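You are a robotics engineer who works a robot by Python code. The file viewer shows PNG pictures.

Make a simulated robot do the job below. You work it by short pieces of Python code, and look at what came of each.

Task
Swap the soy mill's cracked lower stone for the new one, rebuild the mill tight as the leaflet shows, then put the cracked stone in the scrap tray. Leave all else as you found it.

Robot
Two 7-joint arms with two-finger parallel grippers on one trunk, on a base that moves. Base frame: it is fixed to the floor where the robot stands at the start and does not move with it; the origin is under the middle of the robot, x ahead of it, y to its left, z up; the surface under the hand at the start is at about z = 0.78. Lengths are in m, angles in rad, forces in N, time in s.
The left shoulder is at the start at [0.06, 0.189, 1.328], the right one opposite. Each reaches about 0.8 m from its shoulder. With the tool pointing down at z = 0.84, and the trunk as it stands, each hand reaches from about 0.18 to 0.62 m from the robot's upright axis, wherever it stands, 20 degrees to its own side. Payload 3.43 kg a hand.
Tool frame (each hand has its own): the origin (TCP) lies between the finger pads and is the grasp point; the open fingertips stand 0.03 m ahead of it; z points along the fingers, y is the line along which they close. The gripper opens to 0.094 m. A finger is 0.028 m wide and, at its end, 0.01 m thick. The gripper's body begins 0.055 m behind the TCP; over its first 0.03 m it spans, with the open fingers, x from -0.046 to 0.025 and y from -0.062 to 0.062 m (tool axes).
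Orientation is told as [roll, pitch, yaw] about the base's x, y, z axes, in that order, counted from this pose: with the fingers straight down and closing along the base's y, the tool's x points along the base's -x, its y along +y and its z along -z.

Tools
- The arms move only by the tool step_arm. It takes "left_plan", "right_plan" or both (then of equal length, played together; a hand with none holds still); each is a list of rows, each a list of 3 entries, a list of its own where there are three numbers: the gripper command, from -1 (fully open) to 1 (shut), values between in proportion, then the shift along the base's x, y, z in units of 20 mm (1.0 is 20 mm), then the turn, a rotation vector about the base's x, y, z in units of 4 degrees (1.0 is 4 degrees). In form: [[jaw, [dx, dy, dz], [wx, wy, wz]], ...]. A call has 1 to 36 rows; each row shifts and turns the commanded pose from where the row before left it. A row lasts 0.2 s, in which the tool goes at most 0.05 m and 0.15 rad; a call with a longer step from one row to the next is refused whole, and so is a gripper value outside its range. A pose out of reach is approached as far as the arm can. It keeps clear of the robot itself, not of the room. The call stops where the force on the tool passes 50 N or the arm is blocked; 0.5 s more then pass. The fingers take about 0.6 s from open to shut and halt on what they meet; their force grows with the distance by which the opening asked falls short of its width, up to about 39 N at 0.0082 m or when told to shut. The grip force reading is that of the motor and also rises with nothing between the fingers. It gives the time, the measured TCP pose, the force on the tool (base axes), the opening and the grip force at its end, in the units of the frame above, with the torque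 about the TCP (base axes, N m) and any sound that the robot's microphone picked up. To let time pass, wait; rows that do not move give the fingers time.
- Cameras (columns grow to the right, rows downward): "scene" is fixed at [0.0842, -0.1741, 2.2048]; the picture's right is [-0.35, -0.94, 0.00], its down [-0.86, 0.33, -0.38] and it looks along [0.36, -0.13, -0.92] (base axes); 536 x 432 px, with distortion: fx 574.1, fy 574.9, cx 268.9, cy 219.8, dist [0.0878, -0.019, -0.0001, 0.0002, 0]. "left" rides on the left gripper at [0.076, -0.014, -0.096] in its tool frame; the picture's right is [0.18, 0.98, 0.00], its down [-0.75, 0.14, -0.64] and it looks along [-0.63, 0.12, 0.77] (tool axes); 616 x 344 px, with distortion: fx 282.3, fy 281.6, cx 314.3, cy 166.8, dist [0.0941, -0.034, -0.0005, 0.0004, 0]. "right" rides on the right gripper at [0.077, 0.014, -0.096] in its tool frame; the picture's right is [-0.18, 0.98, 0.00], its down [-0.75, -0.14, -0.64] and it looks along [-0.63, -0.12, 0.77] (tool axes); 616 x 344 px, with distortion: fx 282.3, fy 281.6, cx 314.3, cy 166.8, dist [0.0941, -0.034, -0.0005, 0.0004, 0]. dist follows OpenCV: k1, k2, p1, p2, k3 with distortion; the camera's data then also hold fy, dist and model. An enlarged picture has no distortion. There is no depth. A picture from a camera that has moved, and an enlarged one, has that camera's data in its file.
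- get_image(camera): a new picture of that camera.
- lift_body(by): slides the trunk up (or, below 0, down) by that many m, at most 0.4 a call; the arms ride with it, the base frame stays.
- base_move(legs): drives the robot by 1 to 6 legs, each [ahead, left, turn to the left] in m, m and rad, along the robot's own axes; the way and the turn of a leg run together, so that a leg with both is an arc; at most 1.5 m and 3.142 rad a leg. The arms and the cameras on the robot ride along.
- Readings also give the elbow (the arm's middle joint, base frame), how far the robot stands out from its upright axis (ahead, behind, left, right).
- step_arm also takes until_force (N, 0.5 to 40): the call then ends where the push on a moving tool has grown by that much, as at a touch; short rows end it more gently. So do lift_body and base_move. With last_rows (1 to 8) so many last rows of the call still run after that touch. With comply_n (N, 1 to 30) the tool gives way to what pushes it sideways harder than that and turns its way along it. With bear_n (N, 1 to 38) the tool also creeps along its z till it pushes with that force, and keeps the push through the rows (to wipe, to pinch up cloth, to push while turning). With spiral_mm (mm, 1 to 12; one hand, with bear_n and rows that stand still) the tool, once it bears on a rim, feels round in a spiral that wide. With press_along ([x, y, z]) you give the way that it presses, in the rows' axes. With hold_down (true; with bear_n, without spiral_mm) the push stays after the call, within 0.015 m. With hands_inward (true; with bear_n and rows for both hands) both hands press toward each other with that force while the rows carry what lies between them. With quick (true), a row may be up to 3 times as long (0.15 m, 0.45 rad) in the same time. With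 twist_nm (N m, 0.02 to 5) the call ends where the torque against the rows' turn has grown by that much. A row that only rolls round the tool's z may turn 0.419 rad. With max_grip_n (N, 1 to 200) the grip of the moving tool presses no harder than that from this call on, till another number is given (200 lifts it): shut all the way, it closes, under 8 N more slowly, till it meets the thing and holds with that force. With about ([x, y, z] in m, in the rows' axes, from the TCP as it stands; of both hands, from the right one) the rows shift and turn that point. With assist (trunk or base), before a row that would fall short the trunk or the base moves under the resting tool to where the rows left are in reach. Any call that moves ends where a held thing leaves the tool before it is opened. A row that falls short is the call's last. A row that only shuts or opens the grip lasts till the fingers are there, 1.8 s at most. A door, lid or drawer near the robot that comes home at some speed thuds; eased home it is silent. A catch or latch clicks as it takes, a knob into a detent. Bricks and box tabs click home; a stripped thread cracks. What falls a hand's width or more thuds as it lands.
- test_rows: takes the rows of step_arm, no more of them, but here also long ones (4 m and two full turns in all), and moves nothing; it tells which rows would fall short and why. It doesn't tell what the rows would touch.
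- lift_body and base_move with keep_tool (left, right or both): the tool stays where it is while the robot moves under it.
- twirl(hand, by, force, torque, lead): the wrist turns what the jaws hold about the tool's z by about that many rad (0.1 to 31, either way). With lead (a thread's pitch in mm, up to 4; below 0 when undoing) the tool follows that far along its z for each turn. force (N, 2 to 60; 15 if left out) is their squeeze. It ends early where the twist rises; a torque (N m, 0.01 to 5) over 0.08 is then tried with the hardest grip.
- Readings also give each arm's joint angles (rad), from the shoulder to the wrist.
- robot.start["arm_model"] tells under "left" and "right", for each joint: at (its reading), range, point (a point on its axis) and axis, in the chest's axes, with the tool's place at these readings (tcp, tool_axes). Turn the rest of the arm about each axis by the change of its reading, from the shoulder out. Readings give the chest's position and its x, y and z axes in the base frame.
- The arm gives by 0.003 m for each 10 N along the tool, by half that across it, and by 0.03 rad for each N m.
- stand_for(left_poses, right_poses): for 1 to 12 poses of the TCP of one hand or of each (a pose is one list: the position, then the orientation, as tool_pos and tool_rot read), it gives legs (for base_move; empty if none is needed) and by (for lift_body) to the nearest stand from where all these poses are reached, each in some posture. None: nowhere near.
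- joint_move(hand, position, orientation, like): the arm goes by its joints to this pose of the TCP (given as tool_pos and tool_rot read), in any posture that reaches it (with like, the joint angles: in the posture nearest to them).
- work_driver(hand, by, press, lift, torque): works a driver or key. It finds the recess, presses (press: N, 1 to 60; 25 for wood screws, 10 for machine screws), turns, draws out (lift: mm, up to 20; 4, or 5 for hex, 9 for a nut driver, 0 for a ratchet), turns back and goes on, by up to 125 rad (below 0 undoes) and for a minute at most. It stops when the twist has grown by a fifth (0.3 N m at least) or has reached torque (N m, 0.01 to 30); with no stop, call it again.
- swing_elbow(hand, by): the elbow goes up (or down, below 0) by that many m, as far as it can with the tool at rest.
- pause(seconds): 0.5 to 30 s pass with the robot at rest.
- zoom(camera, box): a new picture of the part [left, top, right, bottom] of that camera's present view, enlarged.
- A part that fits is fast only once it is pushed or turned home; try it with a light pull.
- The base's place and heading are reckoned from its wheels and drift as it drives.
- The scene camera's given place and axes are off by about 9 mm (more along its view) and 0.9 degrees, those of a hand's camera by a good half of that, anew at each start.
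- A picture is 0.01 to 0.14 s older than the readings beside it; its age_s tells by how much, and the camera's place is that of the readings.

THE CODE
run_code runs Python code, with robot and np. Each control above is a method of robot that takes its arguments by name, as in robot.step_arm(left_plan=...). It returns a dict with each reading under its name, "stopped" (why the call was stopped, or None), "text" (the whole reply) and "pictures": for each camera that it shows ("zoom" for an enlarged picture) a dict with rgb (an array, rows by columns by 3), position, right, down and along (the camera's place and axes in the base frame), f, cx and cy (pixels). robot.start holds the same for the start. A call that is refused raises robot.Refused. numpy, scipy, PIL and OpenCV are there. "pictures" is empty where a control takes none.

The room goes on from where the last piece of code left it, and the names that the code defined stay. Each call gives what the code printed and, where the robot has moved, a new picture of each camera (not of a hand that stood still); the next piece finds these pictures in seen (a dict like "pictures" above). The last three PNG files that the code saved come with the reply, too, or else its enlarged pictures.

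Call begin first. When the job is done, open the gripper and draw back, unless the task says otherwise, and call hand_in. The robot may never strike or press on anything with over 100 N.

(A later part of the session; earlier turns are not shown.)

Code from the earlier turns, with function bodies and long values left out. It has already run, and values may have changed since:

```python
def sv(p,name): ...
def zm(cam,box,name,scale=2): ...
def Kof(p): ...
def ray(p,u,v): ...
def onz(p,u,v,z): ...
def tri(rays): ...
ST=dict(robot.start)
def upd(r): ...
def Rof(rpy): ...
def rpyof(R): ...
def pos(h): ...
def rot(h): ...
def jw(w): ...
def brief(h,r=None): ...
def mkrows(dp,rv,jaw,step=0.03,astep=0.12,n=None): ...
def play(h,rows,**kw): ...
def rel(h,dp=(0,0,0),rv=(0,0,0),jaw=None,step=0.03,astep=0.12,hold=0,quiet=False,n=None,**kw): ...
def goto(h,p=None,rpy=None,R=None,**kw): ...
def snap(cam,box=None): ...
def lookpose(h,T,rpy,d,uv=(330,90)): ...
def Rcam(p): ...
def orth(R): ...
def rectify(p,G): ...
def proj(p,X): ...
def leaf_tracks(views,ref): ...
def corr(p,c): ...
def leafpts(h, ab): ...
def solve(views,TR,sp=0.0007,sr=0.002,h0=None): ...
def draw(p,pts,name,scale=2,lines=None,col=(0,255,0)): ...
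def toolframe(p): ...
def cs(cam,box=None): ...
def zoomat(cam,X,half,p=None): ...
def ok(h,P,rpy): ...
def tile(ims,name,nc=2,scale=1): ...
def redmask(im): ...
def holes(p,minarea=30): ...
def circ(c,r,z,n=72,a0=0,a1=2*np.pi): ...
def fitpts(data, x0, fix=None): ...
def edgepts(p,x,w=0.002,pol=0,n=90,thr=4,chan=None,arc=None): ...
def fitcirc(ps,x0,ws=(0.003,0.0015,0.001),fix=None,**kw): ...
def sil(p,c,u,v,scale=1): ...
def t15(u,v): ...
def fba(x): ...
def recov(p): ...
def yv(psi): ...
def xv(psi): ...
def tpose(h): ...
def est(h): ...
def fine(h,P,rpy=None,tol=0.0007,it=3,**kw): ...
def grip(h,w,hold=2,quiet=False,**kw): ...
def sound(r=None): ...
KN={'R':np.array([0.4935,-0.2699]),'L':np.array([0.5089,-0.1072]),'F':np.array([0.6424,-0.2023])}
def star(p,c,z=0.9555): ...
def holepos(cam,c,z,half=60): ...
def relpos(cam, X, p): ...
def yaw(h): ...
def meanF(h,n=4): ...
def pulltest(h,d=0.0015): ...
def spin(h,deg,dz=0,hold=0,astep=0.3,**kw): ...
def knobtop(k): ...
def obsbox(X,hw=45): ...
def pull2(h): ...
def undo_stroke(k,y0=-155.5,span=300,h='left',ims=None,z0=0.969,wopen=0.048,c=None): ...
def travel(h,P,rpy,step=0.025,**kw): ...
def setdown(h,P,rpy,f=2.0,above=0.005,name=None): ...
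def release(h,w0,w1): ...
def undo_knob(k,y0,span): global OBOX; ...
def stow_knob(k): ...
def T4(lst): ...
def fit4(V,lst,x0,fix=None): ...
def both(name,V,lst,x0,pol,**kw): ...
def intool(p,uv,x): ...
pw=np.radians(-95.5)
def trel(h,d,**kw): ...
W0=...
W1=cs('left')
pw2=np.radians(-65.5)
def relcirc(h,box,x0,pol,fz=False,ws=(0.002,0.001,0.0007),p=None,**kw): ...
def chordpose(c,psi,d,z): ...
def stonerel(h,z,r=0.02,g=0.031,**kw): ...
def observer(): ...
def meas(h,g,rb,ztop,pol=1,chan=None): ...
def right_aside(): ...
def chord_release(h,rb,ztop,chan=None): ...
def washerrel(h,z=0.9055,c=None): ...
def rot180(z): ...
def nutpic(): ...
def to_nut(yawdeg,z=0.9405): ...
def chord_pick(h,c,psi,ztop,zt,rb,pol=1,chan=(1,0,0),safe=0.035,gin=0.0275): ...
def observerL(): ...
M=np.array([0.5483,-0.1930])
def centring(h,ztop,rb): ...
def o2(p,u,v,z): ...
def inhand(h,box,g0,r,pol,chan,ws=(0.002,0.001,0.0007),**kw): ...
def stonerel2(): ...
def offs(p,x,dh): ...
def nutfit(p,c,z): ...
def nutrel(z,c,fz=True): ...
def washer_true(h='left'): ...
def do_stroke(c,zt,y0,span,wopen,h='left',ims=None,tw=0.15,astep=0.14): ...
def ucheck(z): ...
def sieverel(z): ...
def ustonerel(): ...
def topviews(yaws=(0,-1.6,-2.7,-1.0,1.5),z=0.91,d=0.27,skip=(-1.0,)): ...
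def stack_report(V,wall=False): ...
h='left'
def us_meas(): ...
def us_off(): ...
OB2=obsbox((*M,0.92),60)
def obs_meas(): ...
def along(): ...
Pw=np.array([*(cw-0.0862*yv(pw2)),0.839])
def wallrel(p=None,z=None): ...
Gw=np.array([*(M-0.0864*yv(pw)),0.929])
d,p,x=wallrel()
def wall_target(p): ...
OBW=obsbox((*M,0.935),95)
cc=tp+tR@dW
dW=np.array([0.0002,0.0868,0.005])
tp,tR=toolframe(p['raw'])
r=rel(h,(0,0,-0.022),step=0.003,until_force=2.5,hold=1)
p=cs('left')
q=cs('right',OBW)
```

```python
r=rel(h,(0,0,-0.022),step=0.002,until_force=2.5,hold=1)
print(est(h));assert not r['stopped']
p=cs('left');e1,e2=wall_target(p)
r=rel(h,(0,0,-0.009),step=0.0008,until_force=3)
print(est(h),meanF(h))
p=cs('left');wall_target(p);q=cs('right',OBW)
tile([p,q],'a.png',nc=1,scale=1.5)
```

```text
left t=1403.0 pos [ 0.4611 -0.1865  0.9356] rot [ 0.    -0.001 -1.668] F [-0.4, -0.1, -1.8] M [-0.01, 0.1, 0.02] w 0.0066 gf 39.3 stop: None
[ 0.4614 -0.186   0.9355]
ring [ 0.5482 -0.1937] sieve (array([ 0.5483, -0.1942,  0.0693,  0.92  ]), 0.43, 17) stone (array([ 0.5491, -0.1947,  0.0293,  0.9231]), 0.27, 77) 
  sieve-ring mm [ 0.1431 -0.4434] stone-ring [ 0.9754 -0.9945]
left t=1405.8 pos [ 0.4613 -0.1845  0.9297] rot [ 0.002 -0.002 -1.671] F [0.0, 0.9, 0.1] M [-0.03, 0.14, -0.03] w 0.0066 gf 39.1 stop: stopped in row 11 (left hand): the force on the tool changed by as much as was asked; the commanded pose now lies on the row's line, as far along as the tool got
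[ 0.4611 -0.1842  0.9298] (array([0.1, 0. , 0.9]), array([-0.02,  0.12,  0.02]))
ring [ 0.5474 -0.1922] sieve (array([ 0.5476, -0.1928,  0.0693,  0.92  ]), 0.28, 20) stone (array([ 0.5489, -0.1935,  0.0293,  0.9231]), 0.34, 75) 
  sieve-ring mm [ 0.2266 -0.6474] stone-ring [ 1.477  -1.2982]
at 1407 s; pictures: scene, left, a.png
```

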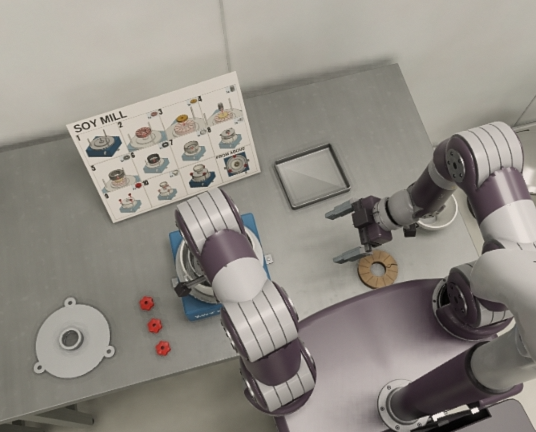

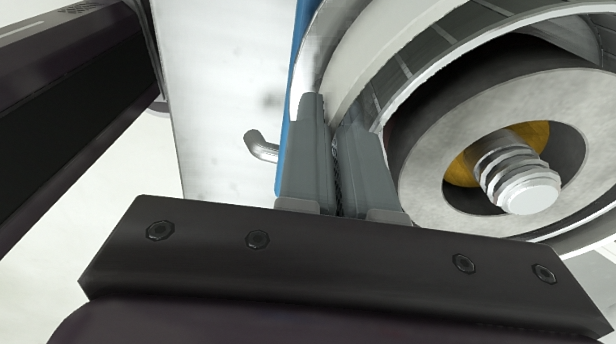

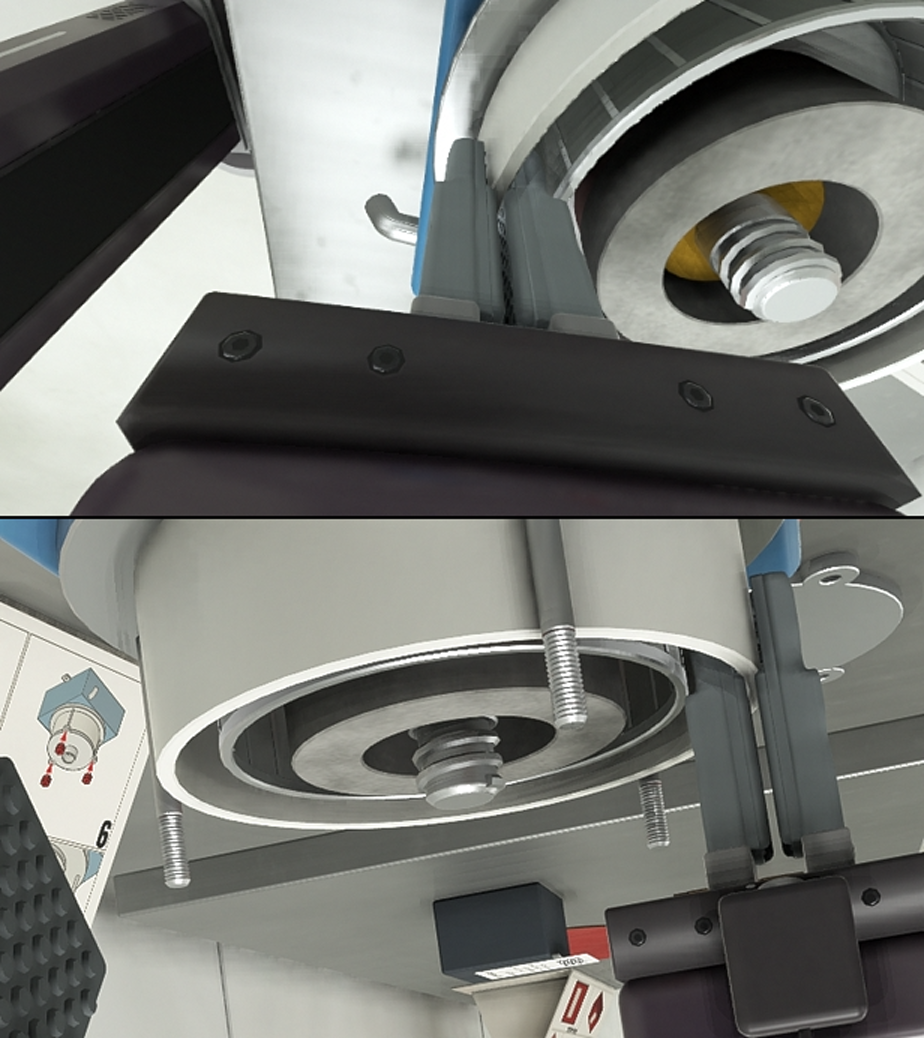

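```python
qa=cs('right',OB2)
rel(h,(0,0,-0.0004),hold=1,quiet=True)
r=play(h,[[jw(0.0104),[0,0,0],[0,0,0]]]*5);brief(h)
qb=cs('right',OB2);pb=cs('left')
print(meanF(h))
r=rel(h,(0,0,0.032),step=0.003,until_force=2.5,hold=1)
qc=cs('right',OB2)
tile([qa,qb,qc,pb],'a.png',nc=2)
```

```text
left t=1408.3 pos [ 0.4613 -0.1858  0.9292] rot [ 0.002 -0.003 -1.671] F [-0.4, 0.4, -0.4] M [-0.03, -0.03, 0.01] w 0.0106 gf 0.0 stop: None
(array([0.2, 0.6, 1.3]), array([-0.04, -0.01,  0.  ]))
left t=1411.8 pos [ 0.4631 -0.1849  0.9592] rot [ 0.003 -0.003 -1.668] F [0.8, -0.8, 0.7] M [-0.02, -0.01, 0.01] w 0.0106 gf 0.0 stop: None
at 1412 s; pictures: scene, left, a.png
```

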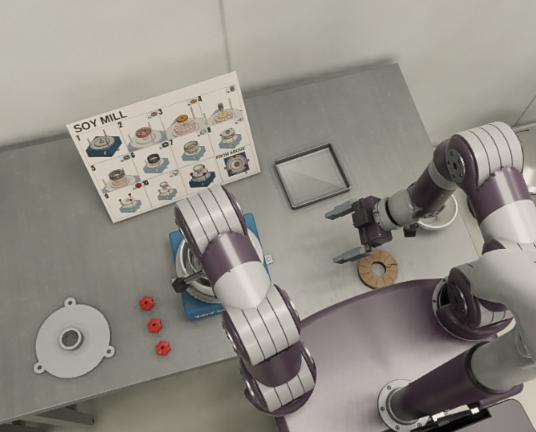

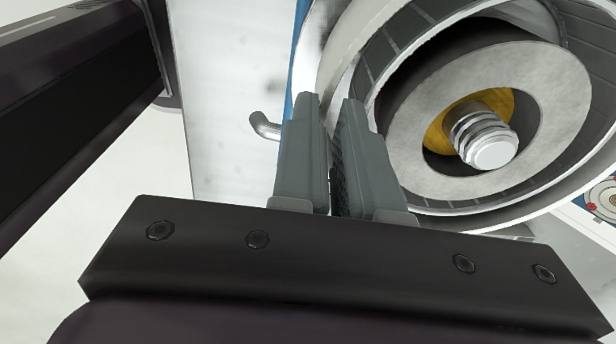

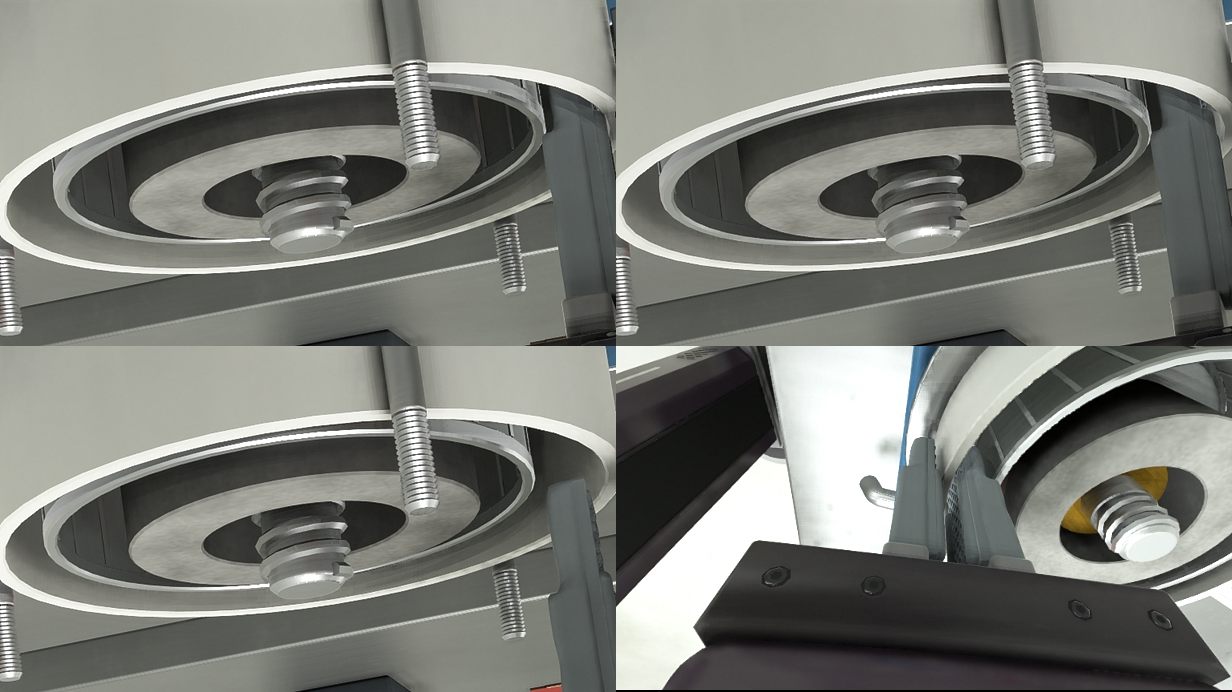

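```python
rel(h,(0,0,0.09),quiet=True)
V=topviews(yaws=(-2.6,-1.2,0.3,1.5,0),skip=(0,))
o=stack_report(V,wall=True)
tile([draw(v,[],None,1,[circ(x[0],x[0][2],x[0][3]) for x in o.values()]) for v in V],'a.png',nc=2)
```

```text
nut (array([ 0.5482, -0.1931,  0.009 ,  0.9415]), 0.4, 311)
ustone out (array([ 0.5473, -0.1933,  0.0498,  0.9242]), 0.21, 304)
ustone in (array([ 0.5474, -0.1932,  0.0292,  0.9235]), 0.27, 304)
sieve (array([ 0.5499, -0.1931,  0.0682,  0.9228]), 0.29, 225)
wall (array([ 0.5464, -0.1943,  0.0839,  0.924 ]), 0.24, 246)
at 1427 s; pictures: scene, left, a.png
```

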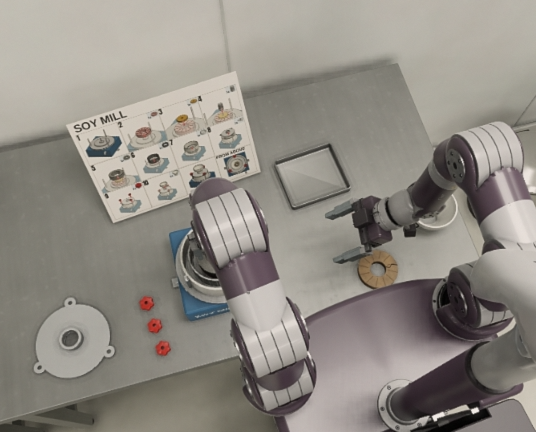

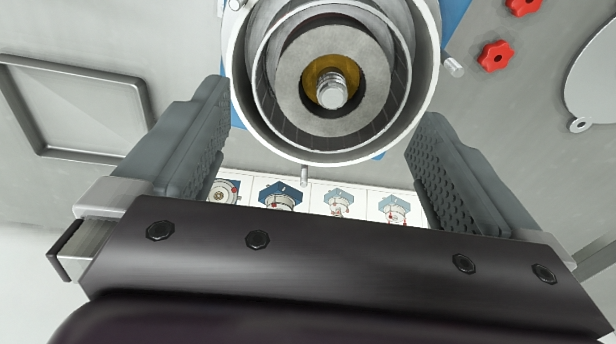

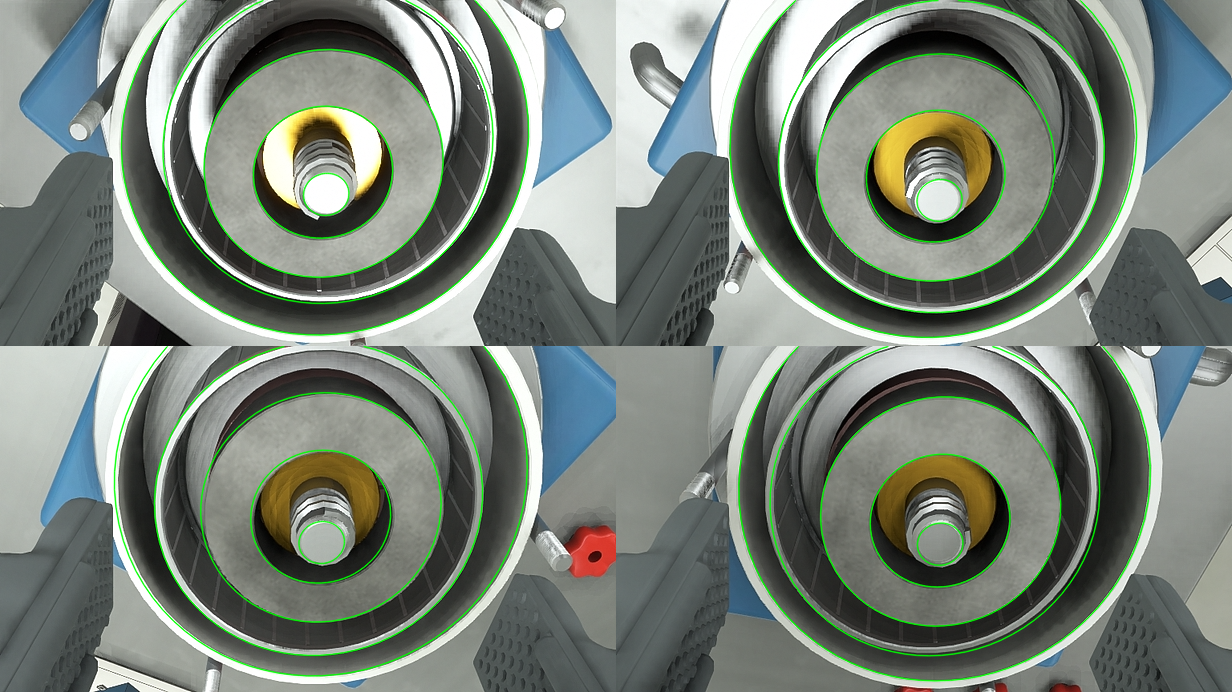

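```python
def perview(V,wall=True):
    R_=[]
    for v in V:
        a=fitcirc([v],[*M,0.05,0.9237],pol=-1,ws=(0.004,0.002,0.0008),fix={2:0.05,3:0.9237})[0][:2]
        b=fitcirc([v],[*a,0.0293,0.9231],pol=1,ws=(0.002,0.0008),fix={2:0.0293,3:0.9231})[0][:2]
        c=(a+b)/2
        s=fitcirc([v],[*M,0.0693,0.92],pol=-1,ws=(0.004,0.002,0.001),fix={2:0.0693,3:0.92})
        n=fitcirc([v],[*M,0.009,0.94],pol=0,ws=(0.002,0.001),fix={2:0.009,3:0.9405})[0][:2]
        w=fitcirc([v],[*M,0.0843,0.9236],pol=1,ws=(0.004,0.002,0.001),fix={2:0.0843,3:0.9236}) if wall else s
        R_.append(np.r_[n-c,s[0][:2]-c,w[0][:2]-c]*1000);print('nut,sieve,wall minus stone',np.round(R_[-1],2),s[1:],w[1:])
    m=np.mean(R_,0);print('mean',np.round(m,2),'\n vs nut: stone',-m[:2],'sieve',m[2:4]-m[:2],'wall',m[4:]-m[:2]);return m
m=perview(V)
for v in V[:2]: pass
tile([V[1],V[3]],'a.png',nc=1,scale=2)
```

```text
nut,sieve,wall minus stone [ 0.84  0.02  3.61 -0.51 -0.77 -1.07] (0.19, 75) (0.18, 70)
nut,sieve,wall minus stone [ 0.99 -0.33  3.62 -0.26 -1.03 -0.77] (0.25, 84) (0.29, 70)
nut,sieve,wall minus stone [ 0.8  -0.34  3.27 -0.3  -1.44 -1.23] (0.21, 77) (0.3, 67)
nut,sieve,wall minus stone [ 0.61  0.29  3.79 -0.41 -0.82 -1.35] (0.2, 77) (0.29, 69)
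mean [ 0.81 -0.09  3.57 -0.37 -1.02 -1.11] 
 vs nut: stone [-0.8104  0.0882] sieve [ 2.7609 -0.2819] wall [-1.8255 -1.0184]
at 1427 s; pictures: a.png
```

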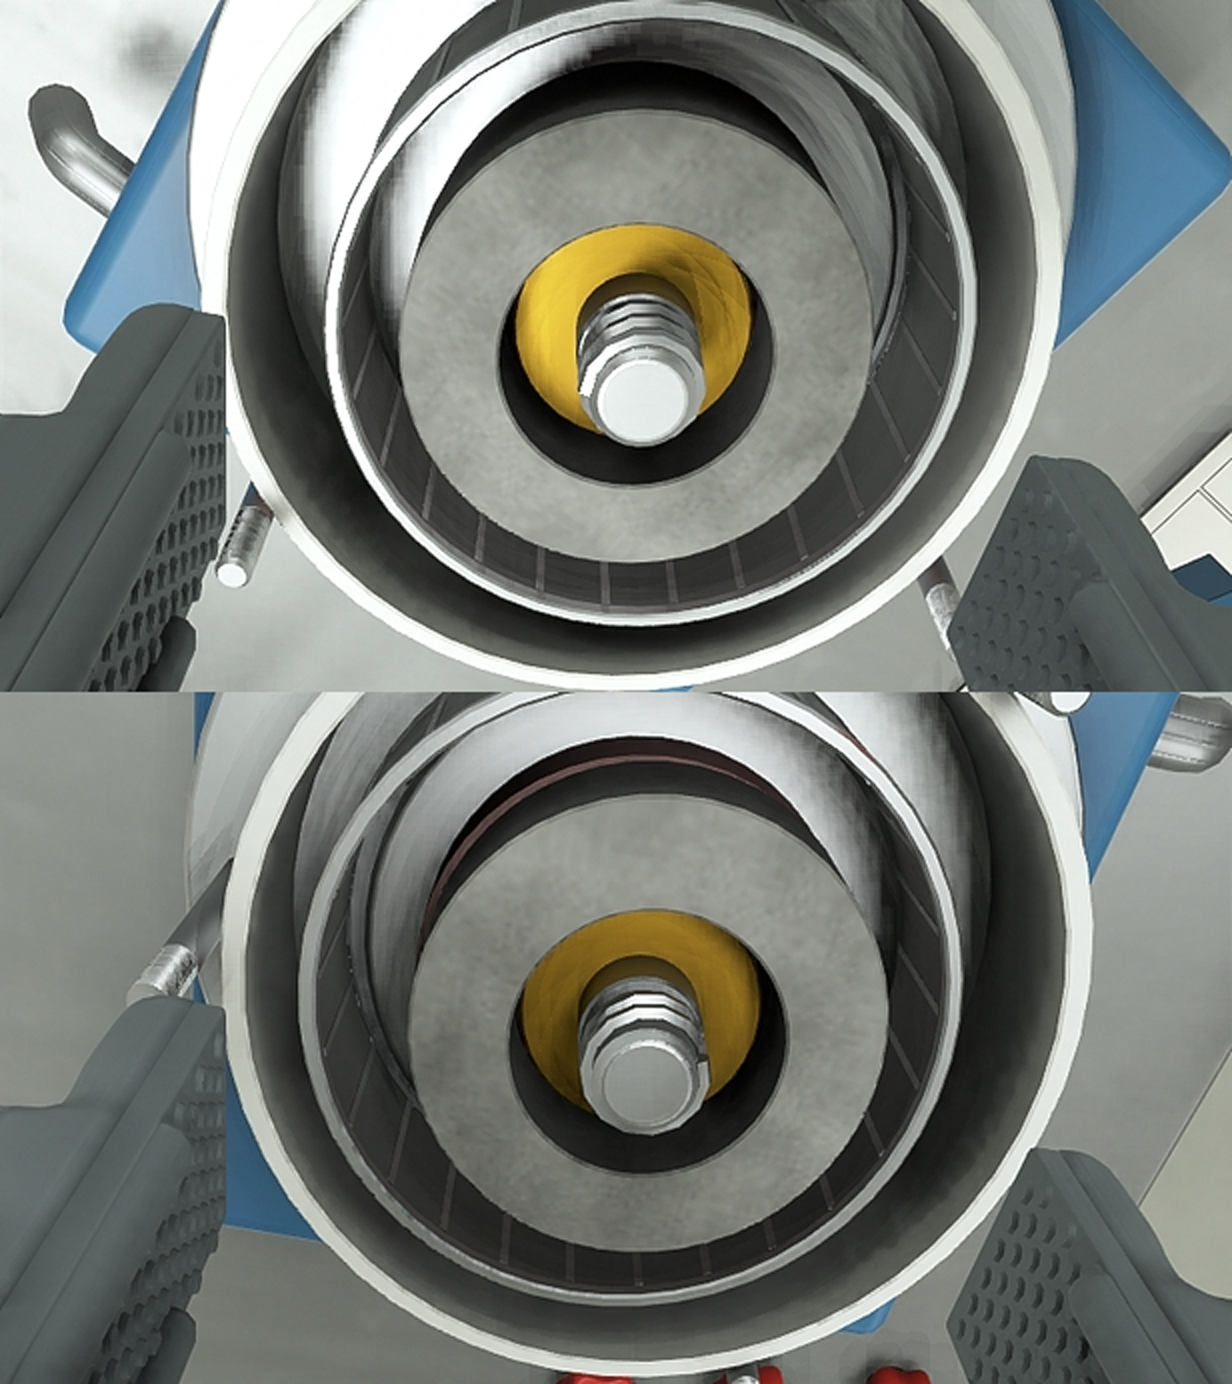

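```python
pq=np.radians(29-180);print(xv(pq))
cw=M+np.array([-0.0018,-0.001])
G=np.array([*(cw-0.1085*xv(pq)),0.945]);print(G)
travel(h,(0.52,-0.21,1.06),(0,0,-1.3))
travel(h,G+[0,0,0.10],(0,0,pq),jaw=jw(0.004))
travel(h,G+[0,0,0.045],(0,0,pq))
fine(h,G+[0,0,0.04],(0,0,pq))
r=rel(h,(0,0,-0.04),step=0.004,until_force=2.5,hold=1);assert not r['stopped']
def gapws():
    p=cs('left',[130,0,510,210])
    w=fitcirc([p],[*(M+[-0.001,-0.0005]),0.0843,0.9236],pol=1,ws=(0.003,0.002,0.001),fix={2:0.0843,3:0.9236},n=240)
    s=fitcirc([p],[*(M+[0.0028,-0.0003]),0.0693,0.92],pol=-1,ws=(0.003,0.002,0.001),fix={2:0.0693,3:0.92},n=240)
    tp,tR=toolframe(p['raw']);d=tR.T@(np.array([*w[0][:2],0.9236])-tp)
    g=(w[0][:2]-s[0][:2])*1000
    print('wall-sieve',g,'along %.2f'%(g@xv(pq)),'wall in tool',d*1000,w[1:],s[1:],ST['left_force'])
    return g@xv(pq),d,draw(p,[],None,1,[circ(w[0],0.0843,0.9236),circ(s[0],0.0693,0.92)])
g0,d,im=gapws()
q0=cs('right',OBW)
tile([im,q0],'a.png',nc=1,scale=1.5)
```

```text
[0.8746 0.4848]
[ 0.4516 -0.2466  0.945 ]
fine left err mm [-0.9073  1.3583 -0.085 ] rot [-0.002, 0.008, -2.633] F [0.6, 0.4, 0.6] j [-0.119, 0.195, 0.801, 2.049, -0.073, 0.093, -2.443]
left t=1436.8 pos [ 0.4523 -0.2468  0.9443] rot [-0.004  0.005 -2.635] F [0.8, 0.3, -0.1] M [-0.01, -0.01, 0.0] w 0.0041 gf 0.0 stop: None
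wall-sieve [-4.8658 -0.7942] along -4.64 wall in tool [108.7056   0.286   21.0606] (0.06, 58) (0.07, 43) [0.8, 0.3, -0.1]
at 1437 s; pictures: scene, left, a.png
```

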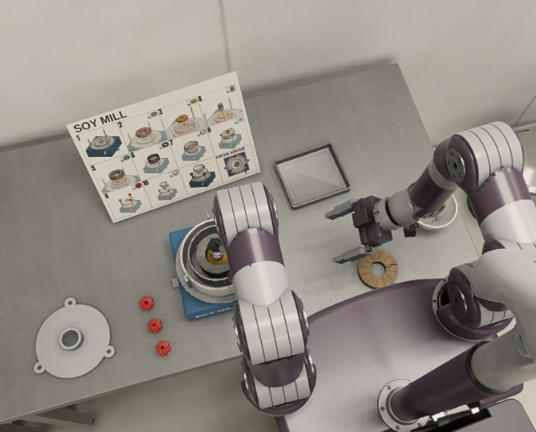

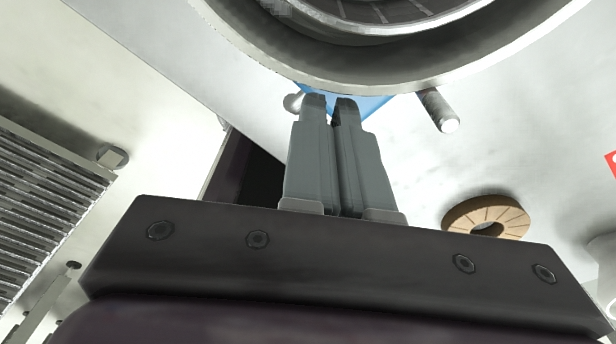

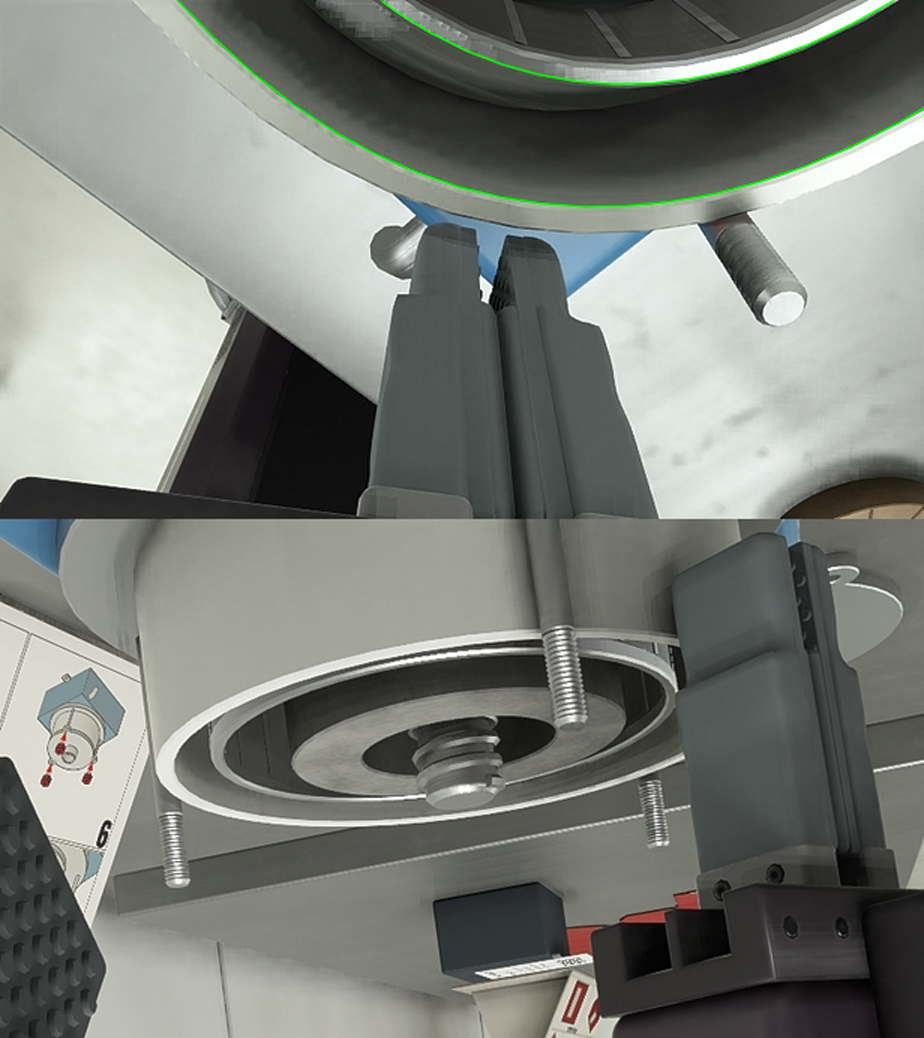

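```python
trel(h,(d[0]-0.1045,0,0),step=0.001,hold=2,quiet=True)
g,d,im=gapws()
for i in range(12):
    if g-g0>1.6: break
    trel(h,(0.0005,0,0),step=0.0005,hold=3,quiet=True)
    g,d,im=gapws()
    if np.hypot(*ST['left_force'][:2])>4: break
trel(h,(-0.004,0,0),step=0.001,hold=1,quiet=True)
g,d,im=gapws();print('moved',g-g0)
q=cs('right',OBW)
tile([im,q],'a.png',nc=1,scale=1.5)
```

```text
wall-sieve [-4.9826 -0.7252] along -4.71 wall in tool [104.9432   0.5433  22.8379] (0.1, 61) (0.08, 50) [0.0, -0.4, 0.3]
wall-sieve [-4.6615 -0.7177] along -4.43 wall in tool [104.54     0.2503  21.405 ] (0.05, 61) (0.12, 51) [0.1, -0.5, 0.0]
wall-sieve [-4.6905 -0.6931] along -4.44 wall in tool [104.4637   0.2023  21.5166] (0.05, 61) (0.11, 52) [0.3, -0.9, 0.0]
wall-sieve [-4.6108 -0.6904] along -4.37 wall in tool [103.7581  -0.4054  21.5766] (0.05, 62) (0.12, 50) [0.2, -0.3, -0.5]
wall-sieve [-4.6082 -0.6989] along -4.37 wall in tool [103.7444  -0.4085  21.5765] (0.05, 62) (0.13, 49) [-0.6, 0.2, -0.1]
wall-sieve [-4.5646 -0.6974] along -4.33 wall in tool [103.7421  -0.4167  21.5765] (0.06, 62) (0.14, 50) [0.1, 0.6, 0.4]
wall-sieve [-4.4442 -0.6805] along -4.22 wall in tool [102.1237  -0.2909  20.925 ] (0.06, 63) (0.19, 55) [0.3, 0.4, 0.3]
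wall-sieve [-4.4966 -0.719 ] along -4.28 wall in tool [101.7779  -0.0523  21.3261] (0.06, 64) (0.19, 55) [0.1, -0.9, -0.3]
wall-sieve [-4.4656 -0.716 ] along -4.25 wall in tool [101.8647  -0.0409  21.222 ] (0.06, 64) (0.23, 55) [-0.1, 0.7, 0.2]
wall-sieve [-4.0158 -0.5728] along -3.79 wall in tool [101.5939  -0.4955  21.4518] (0.04, 64) (0.2, 57) [-0.4, -0.1, 0.9]
wall-sieve [-4.02   -0.5679] along -3.79 wall in tool [101.5916  -0.5076  21.4498] (0.04, 64) (0.19, 57) [-0.9, 0.0, 0.6]
wall-sieve [-2.5699  0.1243] along -2.19 wall in tool [102.133   -0.6034  20.5019] (0.07, 63) (0.15, 58) [0.2, -0.4, 0.3]
wall-sieve [-2.7126  0.0694] along -2.34 wall in tool [106.1832  -0.0106  20.3561] (0.05, 59) (0.23, 52) [-0.3, -0.1, -0.3]
moved 2.301925068330951
at 1450 s; pictures: scene, left, a.png
```

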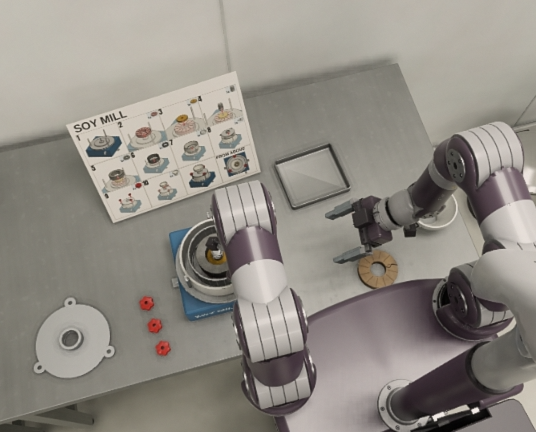

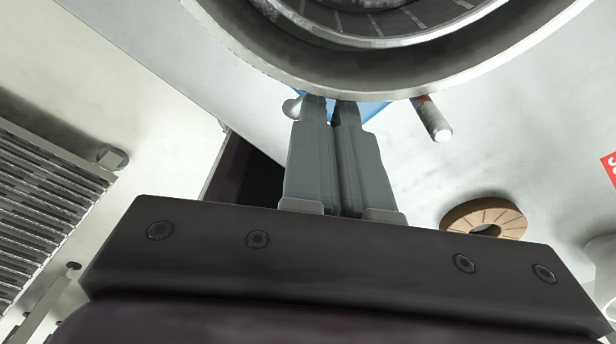

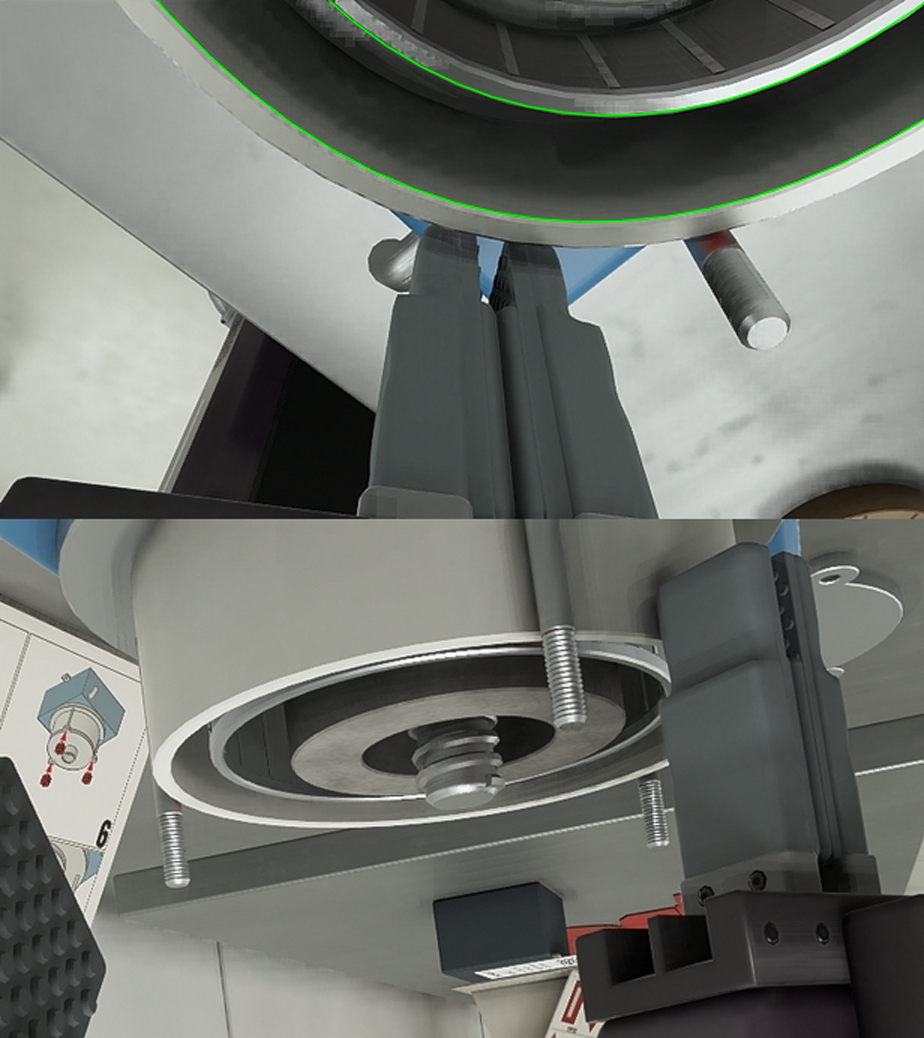

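```python
rel(h,(0,0,0.10),quiet=True)
pv=-0.1
G=np.array([*(M-0.043*xv(pv)),0.9515]);print(G)
travel(h,(0.52,-0.21,1.06),(0,0,-1.3),jaw=-1)
travel(h,G+[0,0,0.09],(0,0,pv))
travel(h,G+[0,0,0.03],(0,0,pv))
fine(h,G+[0,0,0.009],(0,0,pv))
def sv_meas(s0=(0.0015,0)):
    p=cs('left',[130,0,510,210])
    a=fitcirc([p],[*M,0.05,0.9237],pol=-1,ws=(0.003,0.002,0.0008),fix={2:0.05,3:0.9237})[0][:2]
    b=fitcirc([p],[*a,0.0293,0.9231],pol=1,ws=(0.002,0.0008),fix={2:0.0293,3:0.9231})[0][:2]
    c=(a+b)/2
    w=fitcirc([p],[*M,0.0843,0.9236],pol=1,ws=(0.003,0.002,0.001),fix={2:0.0843,3:0.9236},n=240)
    s=fitcirc([p],[*(M+s0),0.0693,0.92],pol=-1,ws=(0.003,0.002,0.001),fix={2:0.0693,3:0.92},n=240)
    tp,tR=toolframe(p['raw']);d=tR.T@(np.array([*c,0.9237])-tp)
    print('sieve-stone',(s[0][:2]-c)*1000,'wall-stone',(w[0][:2]-c)*1000,'stone in tool',d*1000,s[1:],w[1:],ST['left_force'])
    return s[0][:2]-c,d,draw(p,[],None,1,[circ(w[0],0.0843,0.9236),circ(s[0],0.0693,0.92)])
e0,d,im=sv_meas()
q0=cs('right',OB2)
tile([im,q0],'a.png',nc=1,scale=1.5)
```

```text
[ 0.5911 -0.1973  0.9515]
fine left err mm [ 0.285  -0.2486  0.6033] rot [-0.003, 0.002, -0.098] F [-0.6, -1.0, 0.1] j [0.054, 0.607, 0.557, 1.588, 0.005, 0.391, -0.159]
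sieve-stone [ 3.4763 -0.2701] wall-stone [ 0.4536 -0.0298] stone in tool [44.4906 -0.0457 36.8672] (0.09, 112) (0.14, 91) [-0.6, -1.0, 0.1]
at 1460 s; pictures: scene, left, a.png
```

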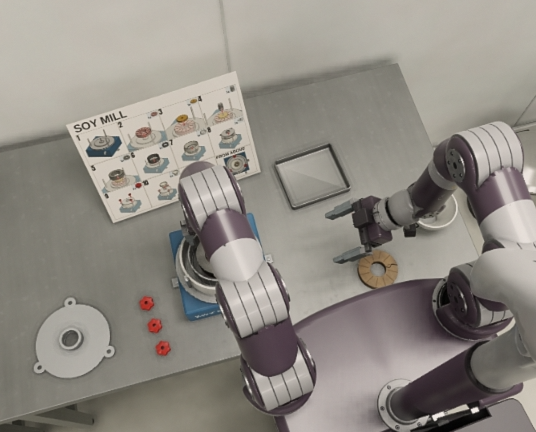

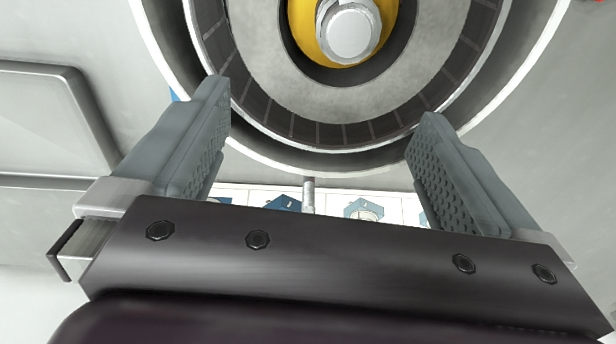

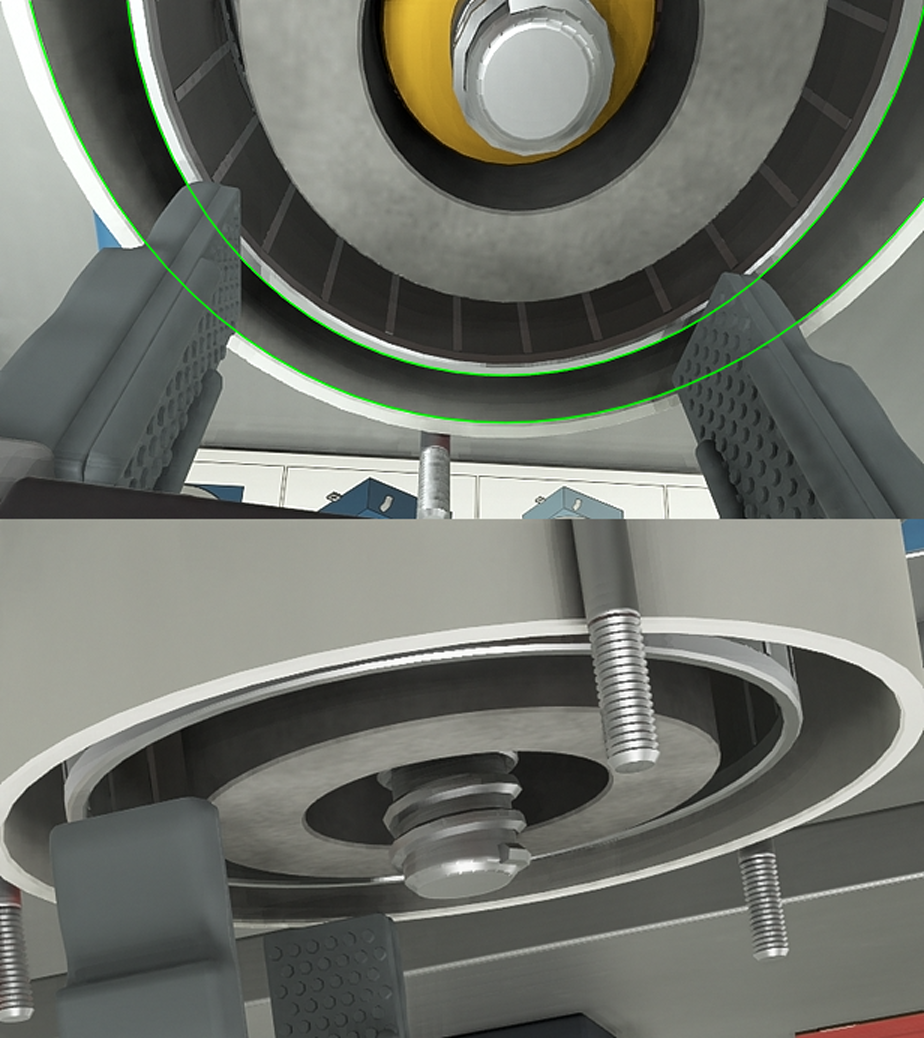

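```python
r=rel(h,(0,0,-0.013),step=0.0008,until_force=2.5)
print(est(h))
rel(h,(0,0,-0.0006),hold=4,quiet=True)
e,d,im=sv_meas()
if ST['left_force'][2]<2.5:
    rel(h,(0,0,-0.0005),hold=4,quiet=True);e,d,im=sv_meas()
for i in range(5):
    trel(h,(0.0007,0,0),step=0.0007,hold=3,quiet=True)
    e,d,im=sv_meas()
    if e[0]<0.0013 or abs(ST['left_force'][0])>6: break
q=cs('right',OB2)
tile([im,q],'a.png',nc=1,scale=1.5)
```

```text
left t=1463.2 pos [ 0.5917 -0.1966  0.9519] rot [-0.003  0.002 -0.098] F [0.3, -0.5, 0.5] M [0.02, 0.02, -0.01] w 0.0939 gf 0.1 stop: stopped in row 14 (left hand): the force on the tool changed by as much as was asked; the commanded pose now lies on the row's line, as far along as the tool got
[ 0.5909 -0.1964  0.9516]
sieve-stone [ 3.6878 -0.3897] wall-stone [ 0.6654 -0.1238] stone in tool [43.4274 -0.1039 27.5541] (0.07, 104) (0.05, 83) [-0.4, 1.8, 2.2]
sieve-stone [ 3.6924 -0.4026] wall-stone [ 0.6459 -0.1106] stone in tool [43.4284 -0.1075 27.5533] (0.07, 105) (0.05, 83) [0.2, 0.4, 3.0]
sieve-stone [ 3.4017 -0.4095] wall-stone [0.2887 0.0779] stone in tool [43.6106  0.2163 26.868 ] (0.17, 103) (0.18, 79) [-0.2, -0.3, 0.1]
sieve-stone [ 3.4674 -0.2673] wall-stone [ 0.4374 -0.0571] stone in tool [42.5044 -0.2884 27.1494] (0.09, 103) (0.11, 80) [0.8, -1.3, 1.9]
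sieve-stone [ 3.4399 -0.2472] wall-stone [ 0.3694 -0.0624] stone in tool [42.5454 -0.3259 27.052 ] (0.12, 103) (0.11, 79) [0.3, -0.9, 2.2]
sieve-stone [ 3.5854 -0.2648] wall-stone [ 0.7175 -0.2146] stone in tool [40.383  -0.074  27.9216] (0.13, 106) (0.12, 81) [-0.5, -0.7, 2.2]
sieve-stone [ 3.4686 -0.2748] wall-stone [ 0.8689 -0.1935] stone in tool [39.4127  0.076  28.021 ] (0.13, 107) (0.12, 85) [0.6, -1.0, 2.4]
at 1470 s; pictures: scene, left, a.png
```

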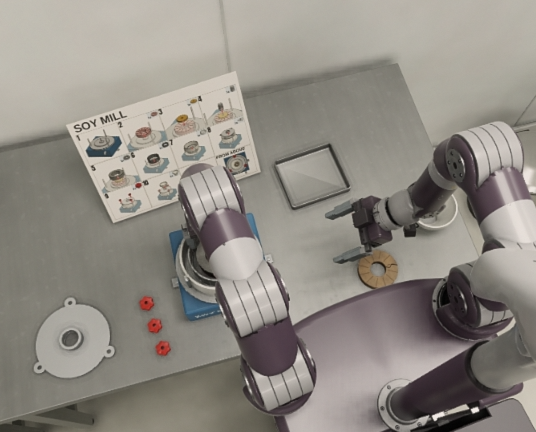

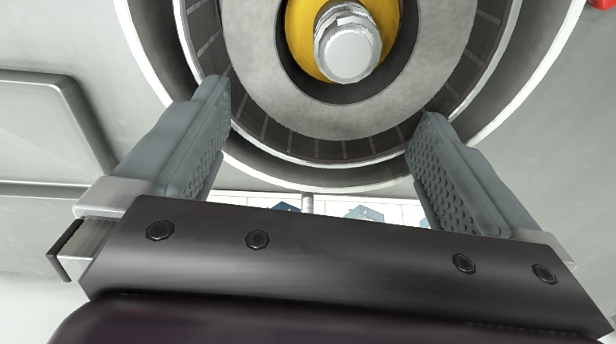

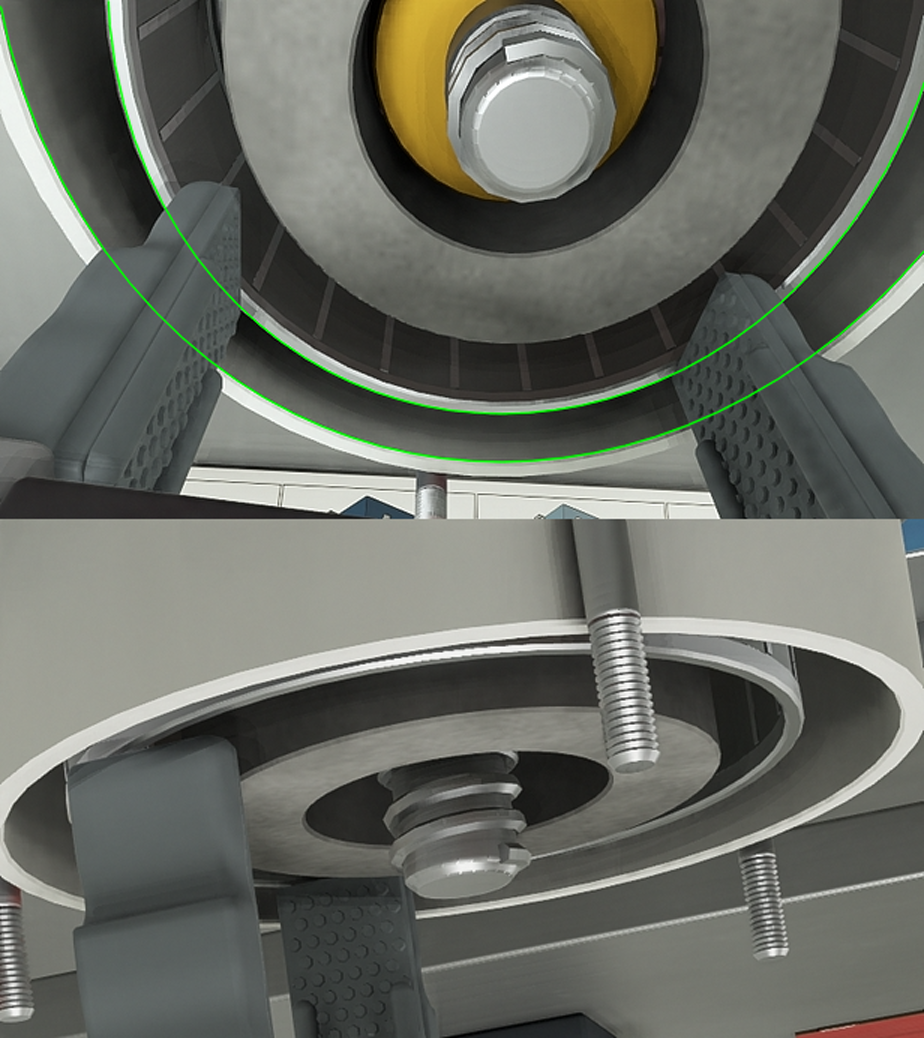

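```python
rel(h,(0,0,0.01),step=0.003,quiet=True)
rel(h,(0,0,0.06),quiet=True)
G=np.array([*(M-0.0807*yv(pw)),0.958]);print(G)
travel(h,G+[0.03,0,0.075],(0,0,-0.9),jaw=jw(0.04))
travel(h,G+[0,0,0.05],(0,0,pw))
travel(h,G+[0,0,0.015],(0,0,pw))
fine(h,G,(0,0,pw))
def near_meas(s0=(0.0028,-0.0003)):
    p=cs('left',[260,0,616,200])
    tp,tR=toolframe(p['raw'])
    a=fitcirc([p],[*(M+[-0.0008,0]),0.05,0.9237],pol=-1,ws=(0.003,0.002,0.0008),fix={2:0.05,3:0.9237},n=240)
    s=fitcirc([p],[*(M+s0),0.0693,0.92],pol=-1,ws=(0.002,0.001),fix={2:0.0693,3:0.92},n=240)
    w=fitcirc([p],[*M,0.0843,0.9236],pol=1,ws=(0.002,0.001),fix={2:0.0843,3:0.9236},n=240)
    D=[tR.T@(np.array([*x[0][:2],x[0][3]])-tp)*1000 for x in (a,s,w)]
    print('in tool: stone',D[0],a[1:],'sieve',D[1],s[1:],'wall',D[2],w[1:],ST['left_force'],ST['left_grip_width'])
    return D,draw(p,[],None,1,[circ(x[0],x[0][2],x[0][3]) for x in (a,s,w)])
D,im=near_meas()
OB3=obsbox((0.487,-0.187,0.925),28)
q0=cs('right',OB3)
tile([im,q0],'a.png',nc=1,scale=1.7)
```

```text
[ 0.468  -0.1853  0.958 ]
fine left err mm [ 0.7221  0.0909 -0.8723] rot [0.004, 0.002, -1.665] F [0.7, 0.2, -0.5] j [0.124, 0.335, 0.785, 1.958, -0.009, 0.058, -1.784]
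in tool: stone [-0.3336 80.9152 34.0137] (0.25, 168) sieve [ 0.0587 83.7791 37.7312] (0.43, 113) wall [-0.5972 81.0057 34.1135] (0.15, 67) [0.7, 0.2, -0.5] 0.0398
at 1479 s; pictures: scene, left, a.png
```

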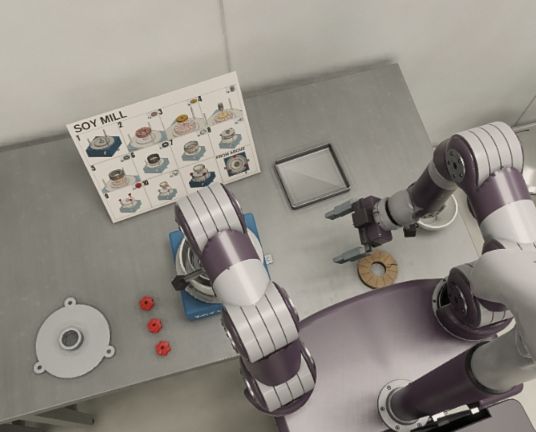

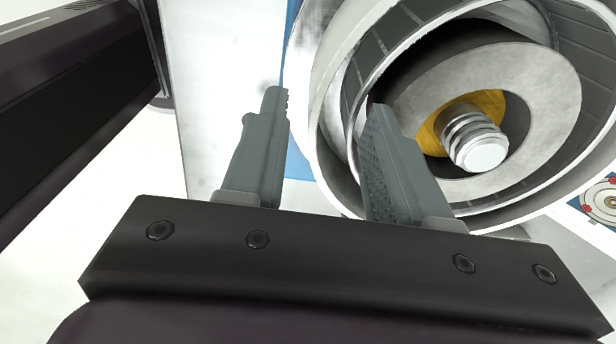

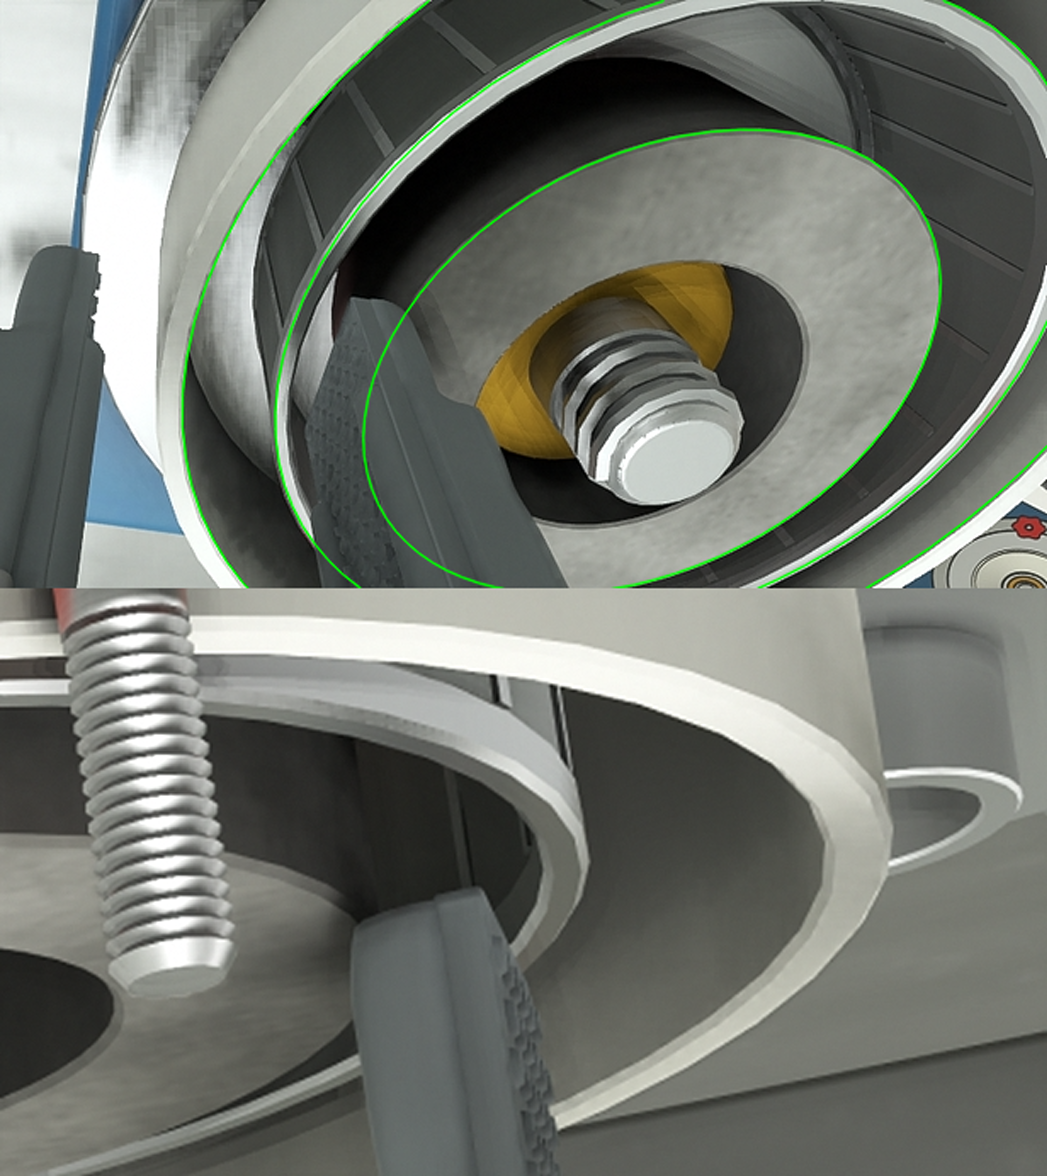

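```python
r=rel(h,(0,0,-0.0095),step=0.0007,until_force=1.8,hold=1)
print(est(h))
D,im=near_meas()
q=cs('right',OB3)
tile([im,q],'a.png',nc=1,scale=1.7)
```

```text
left t=1480.2 pos [ 0.4687 -0.1846  0.9561] rot [ 0.004  0.002 -1.665] F [-0.2, -0.6, -0.1] M [-0.04, -0.02, -0.01] w 0.0398 gf 0.1 stop: stopped in row 5 (left hand): the force on the tool changed by as much as was asked; the commanded pose now lies on the row's line, as far along as the tool got
[ 0.4676 -0.1847  0.9563]
in tool: stone [-1.1501 81.7907 33.2382] (0.22, 138) sieve [-0.9248 83.8516 36.9484] (0.23, 85) wall [-1.8331 81.0927 33.3331] (0.21, 57) [-0.2, -0.6, -0.1] 0.0398
at 1480 s; pictures: scene, a.png
```

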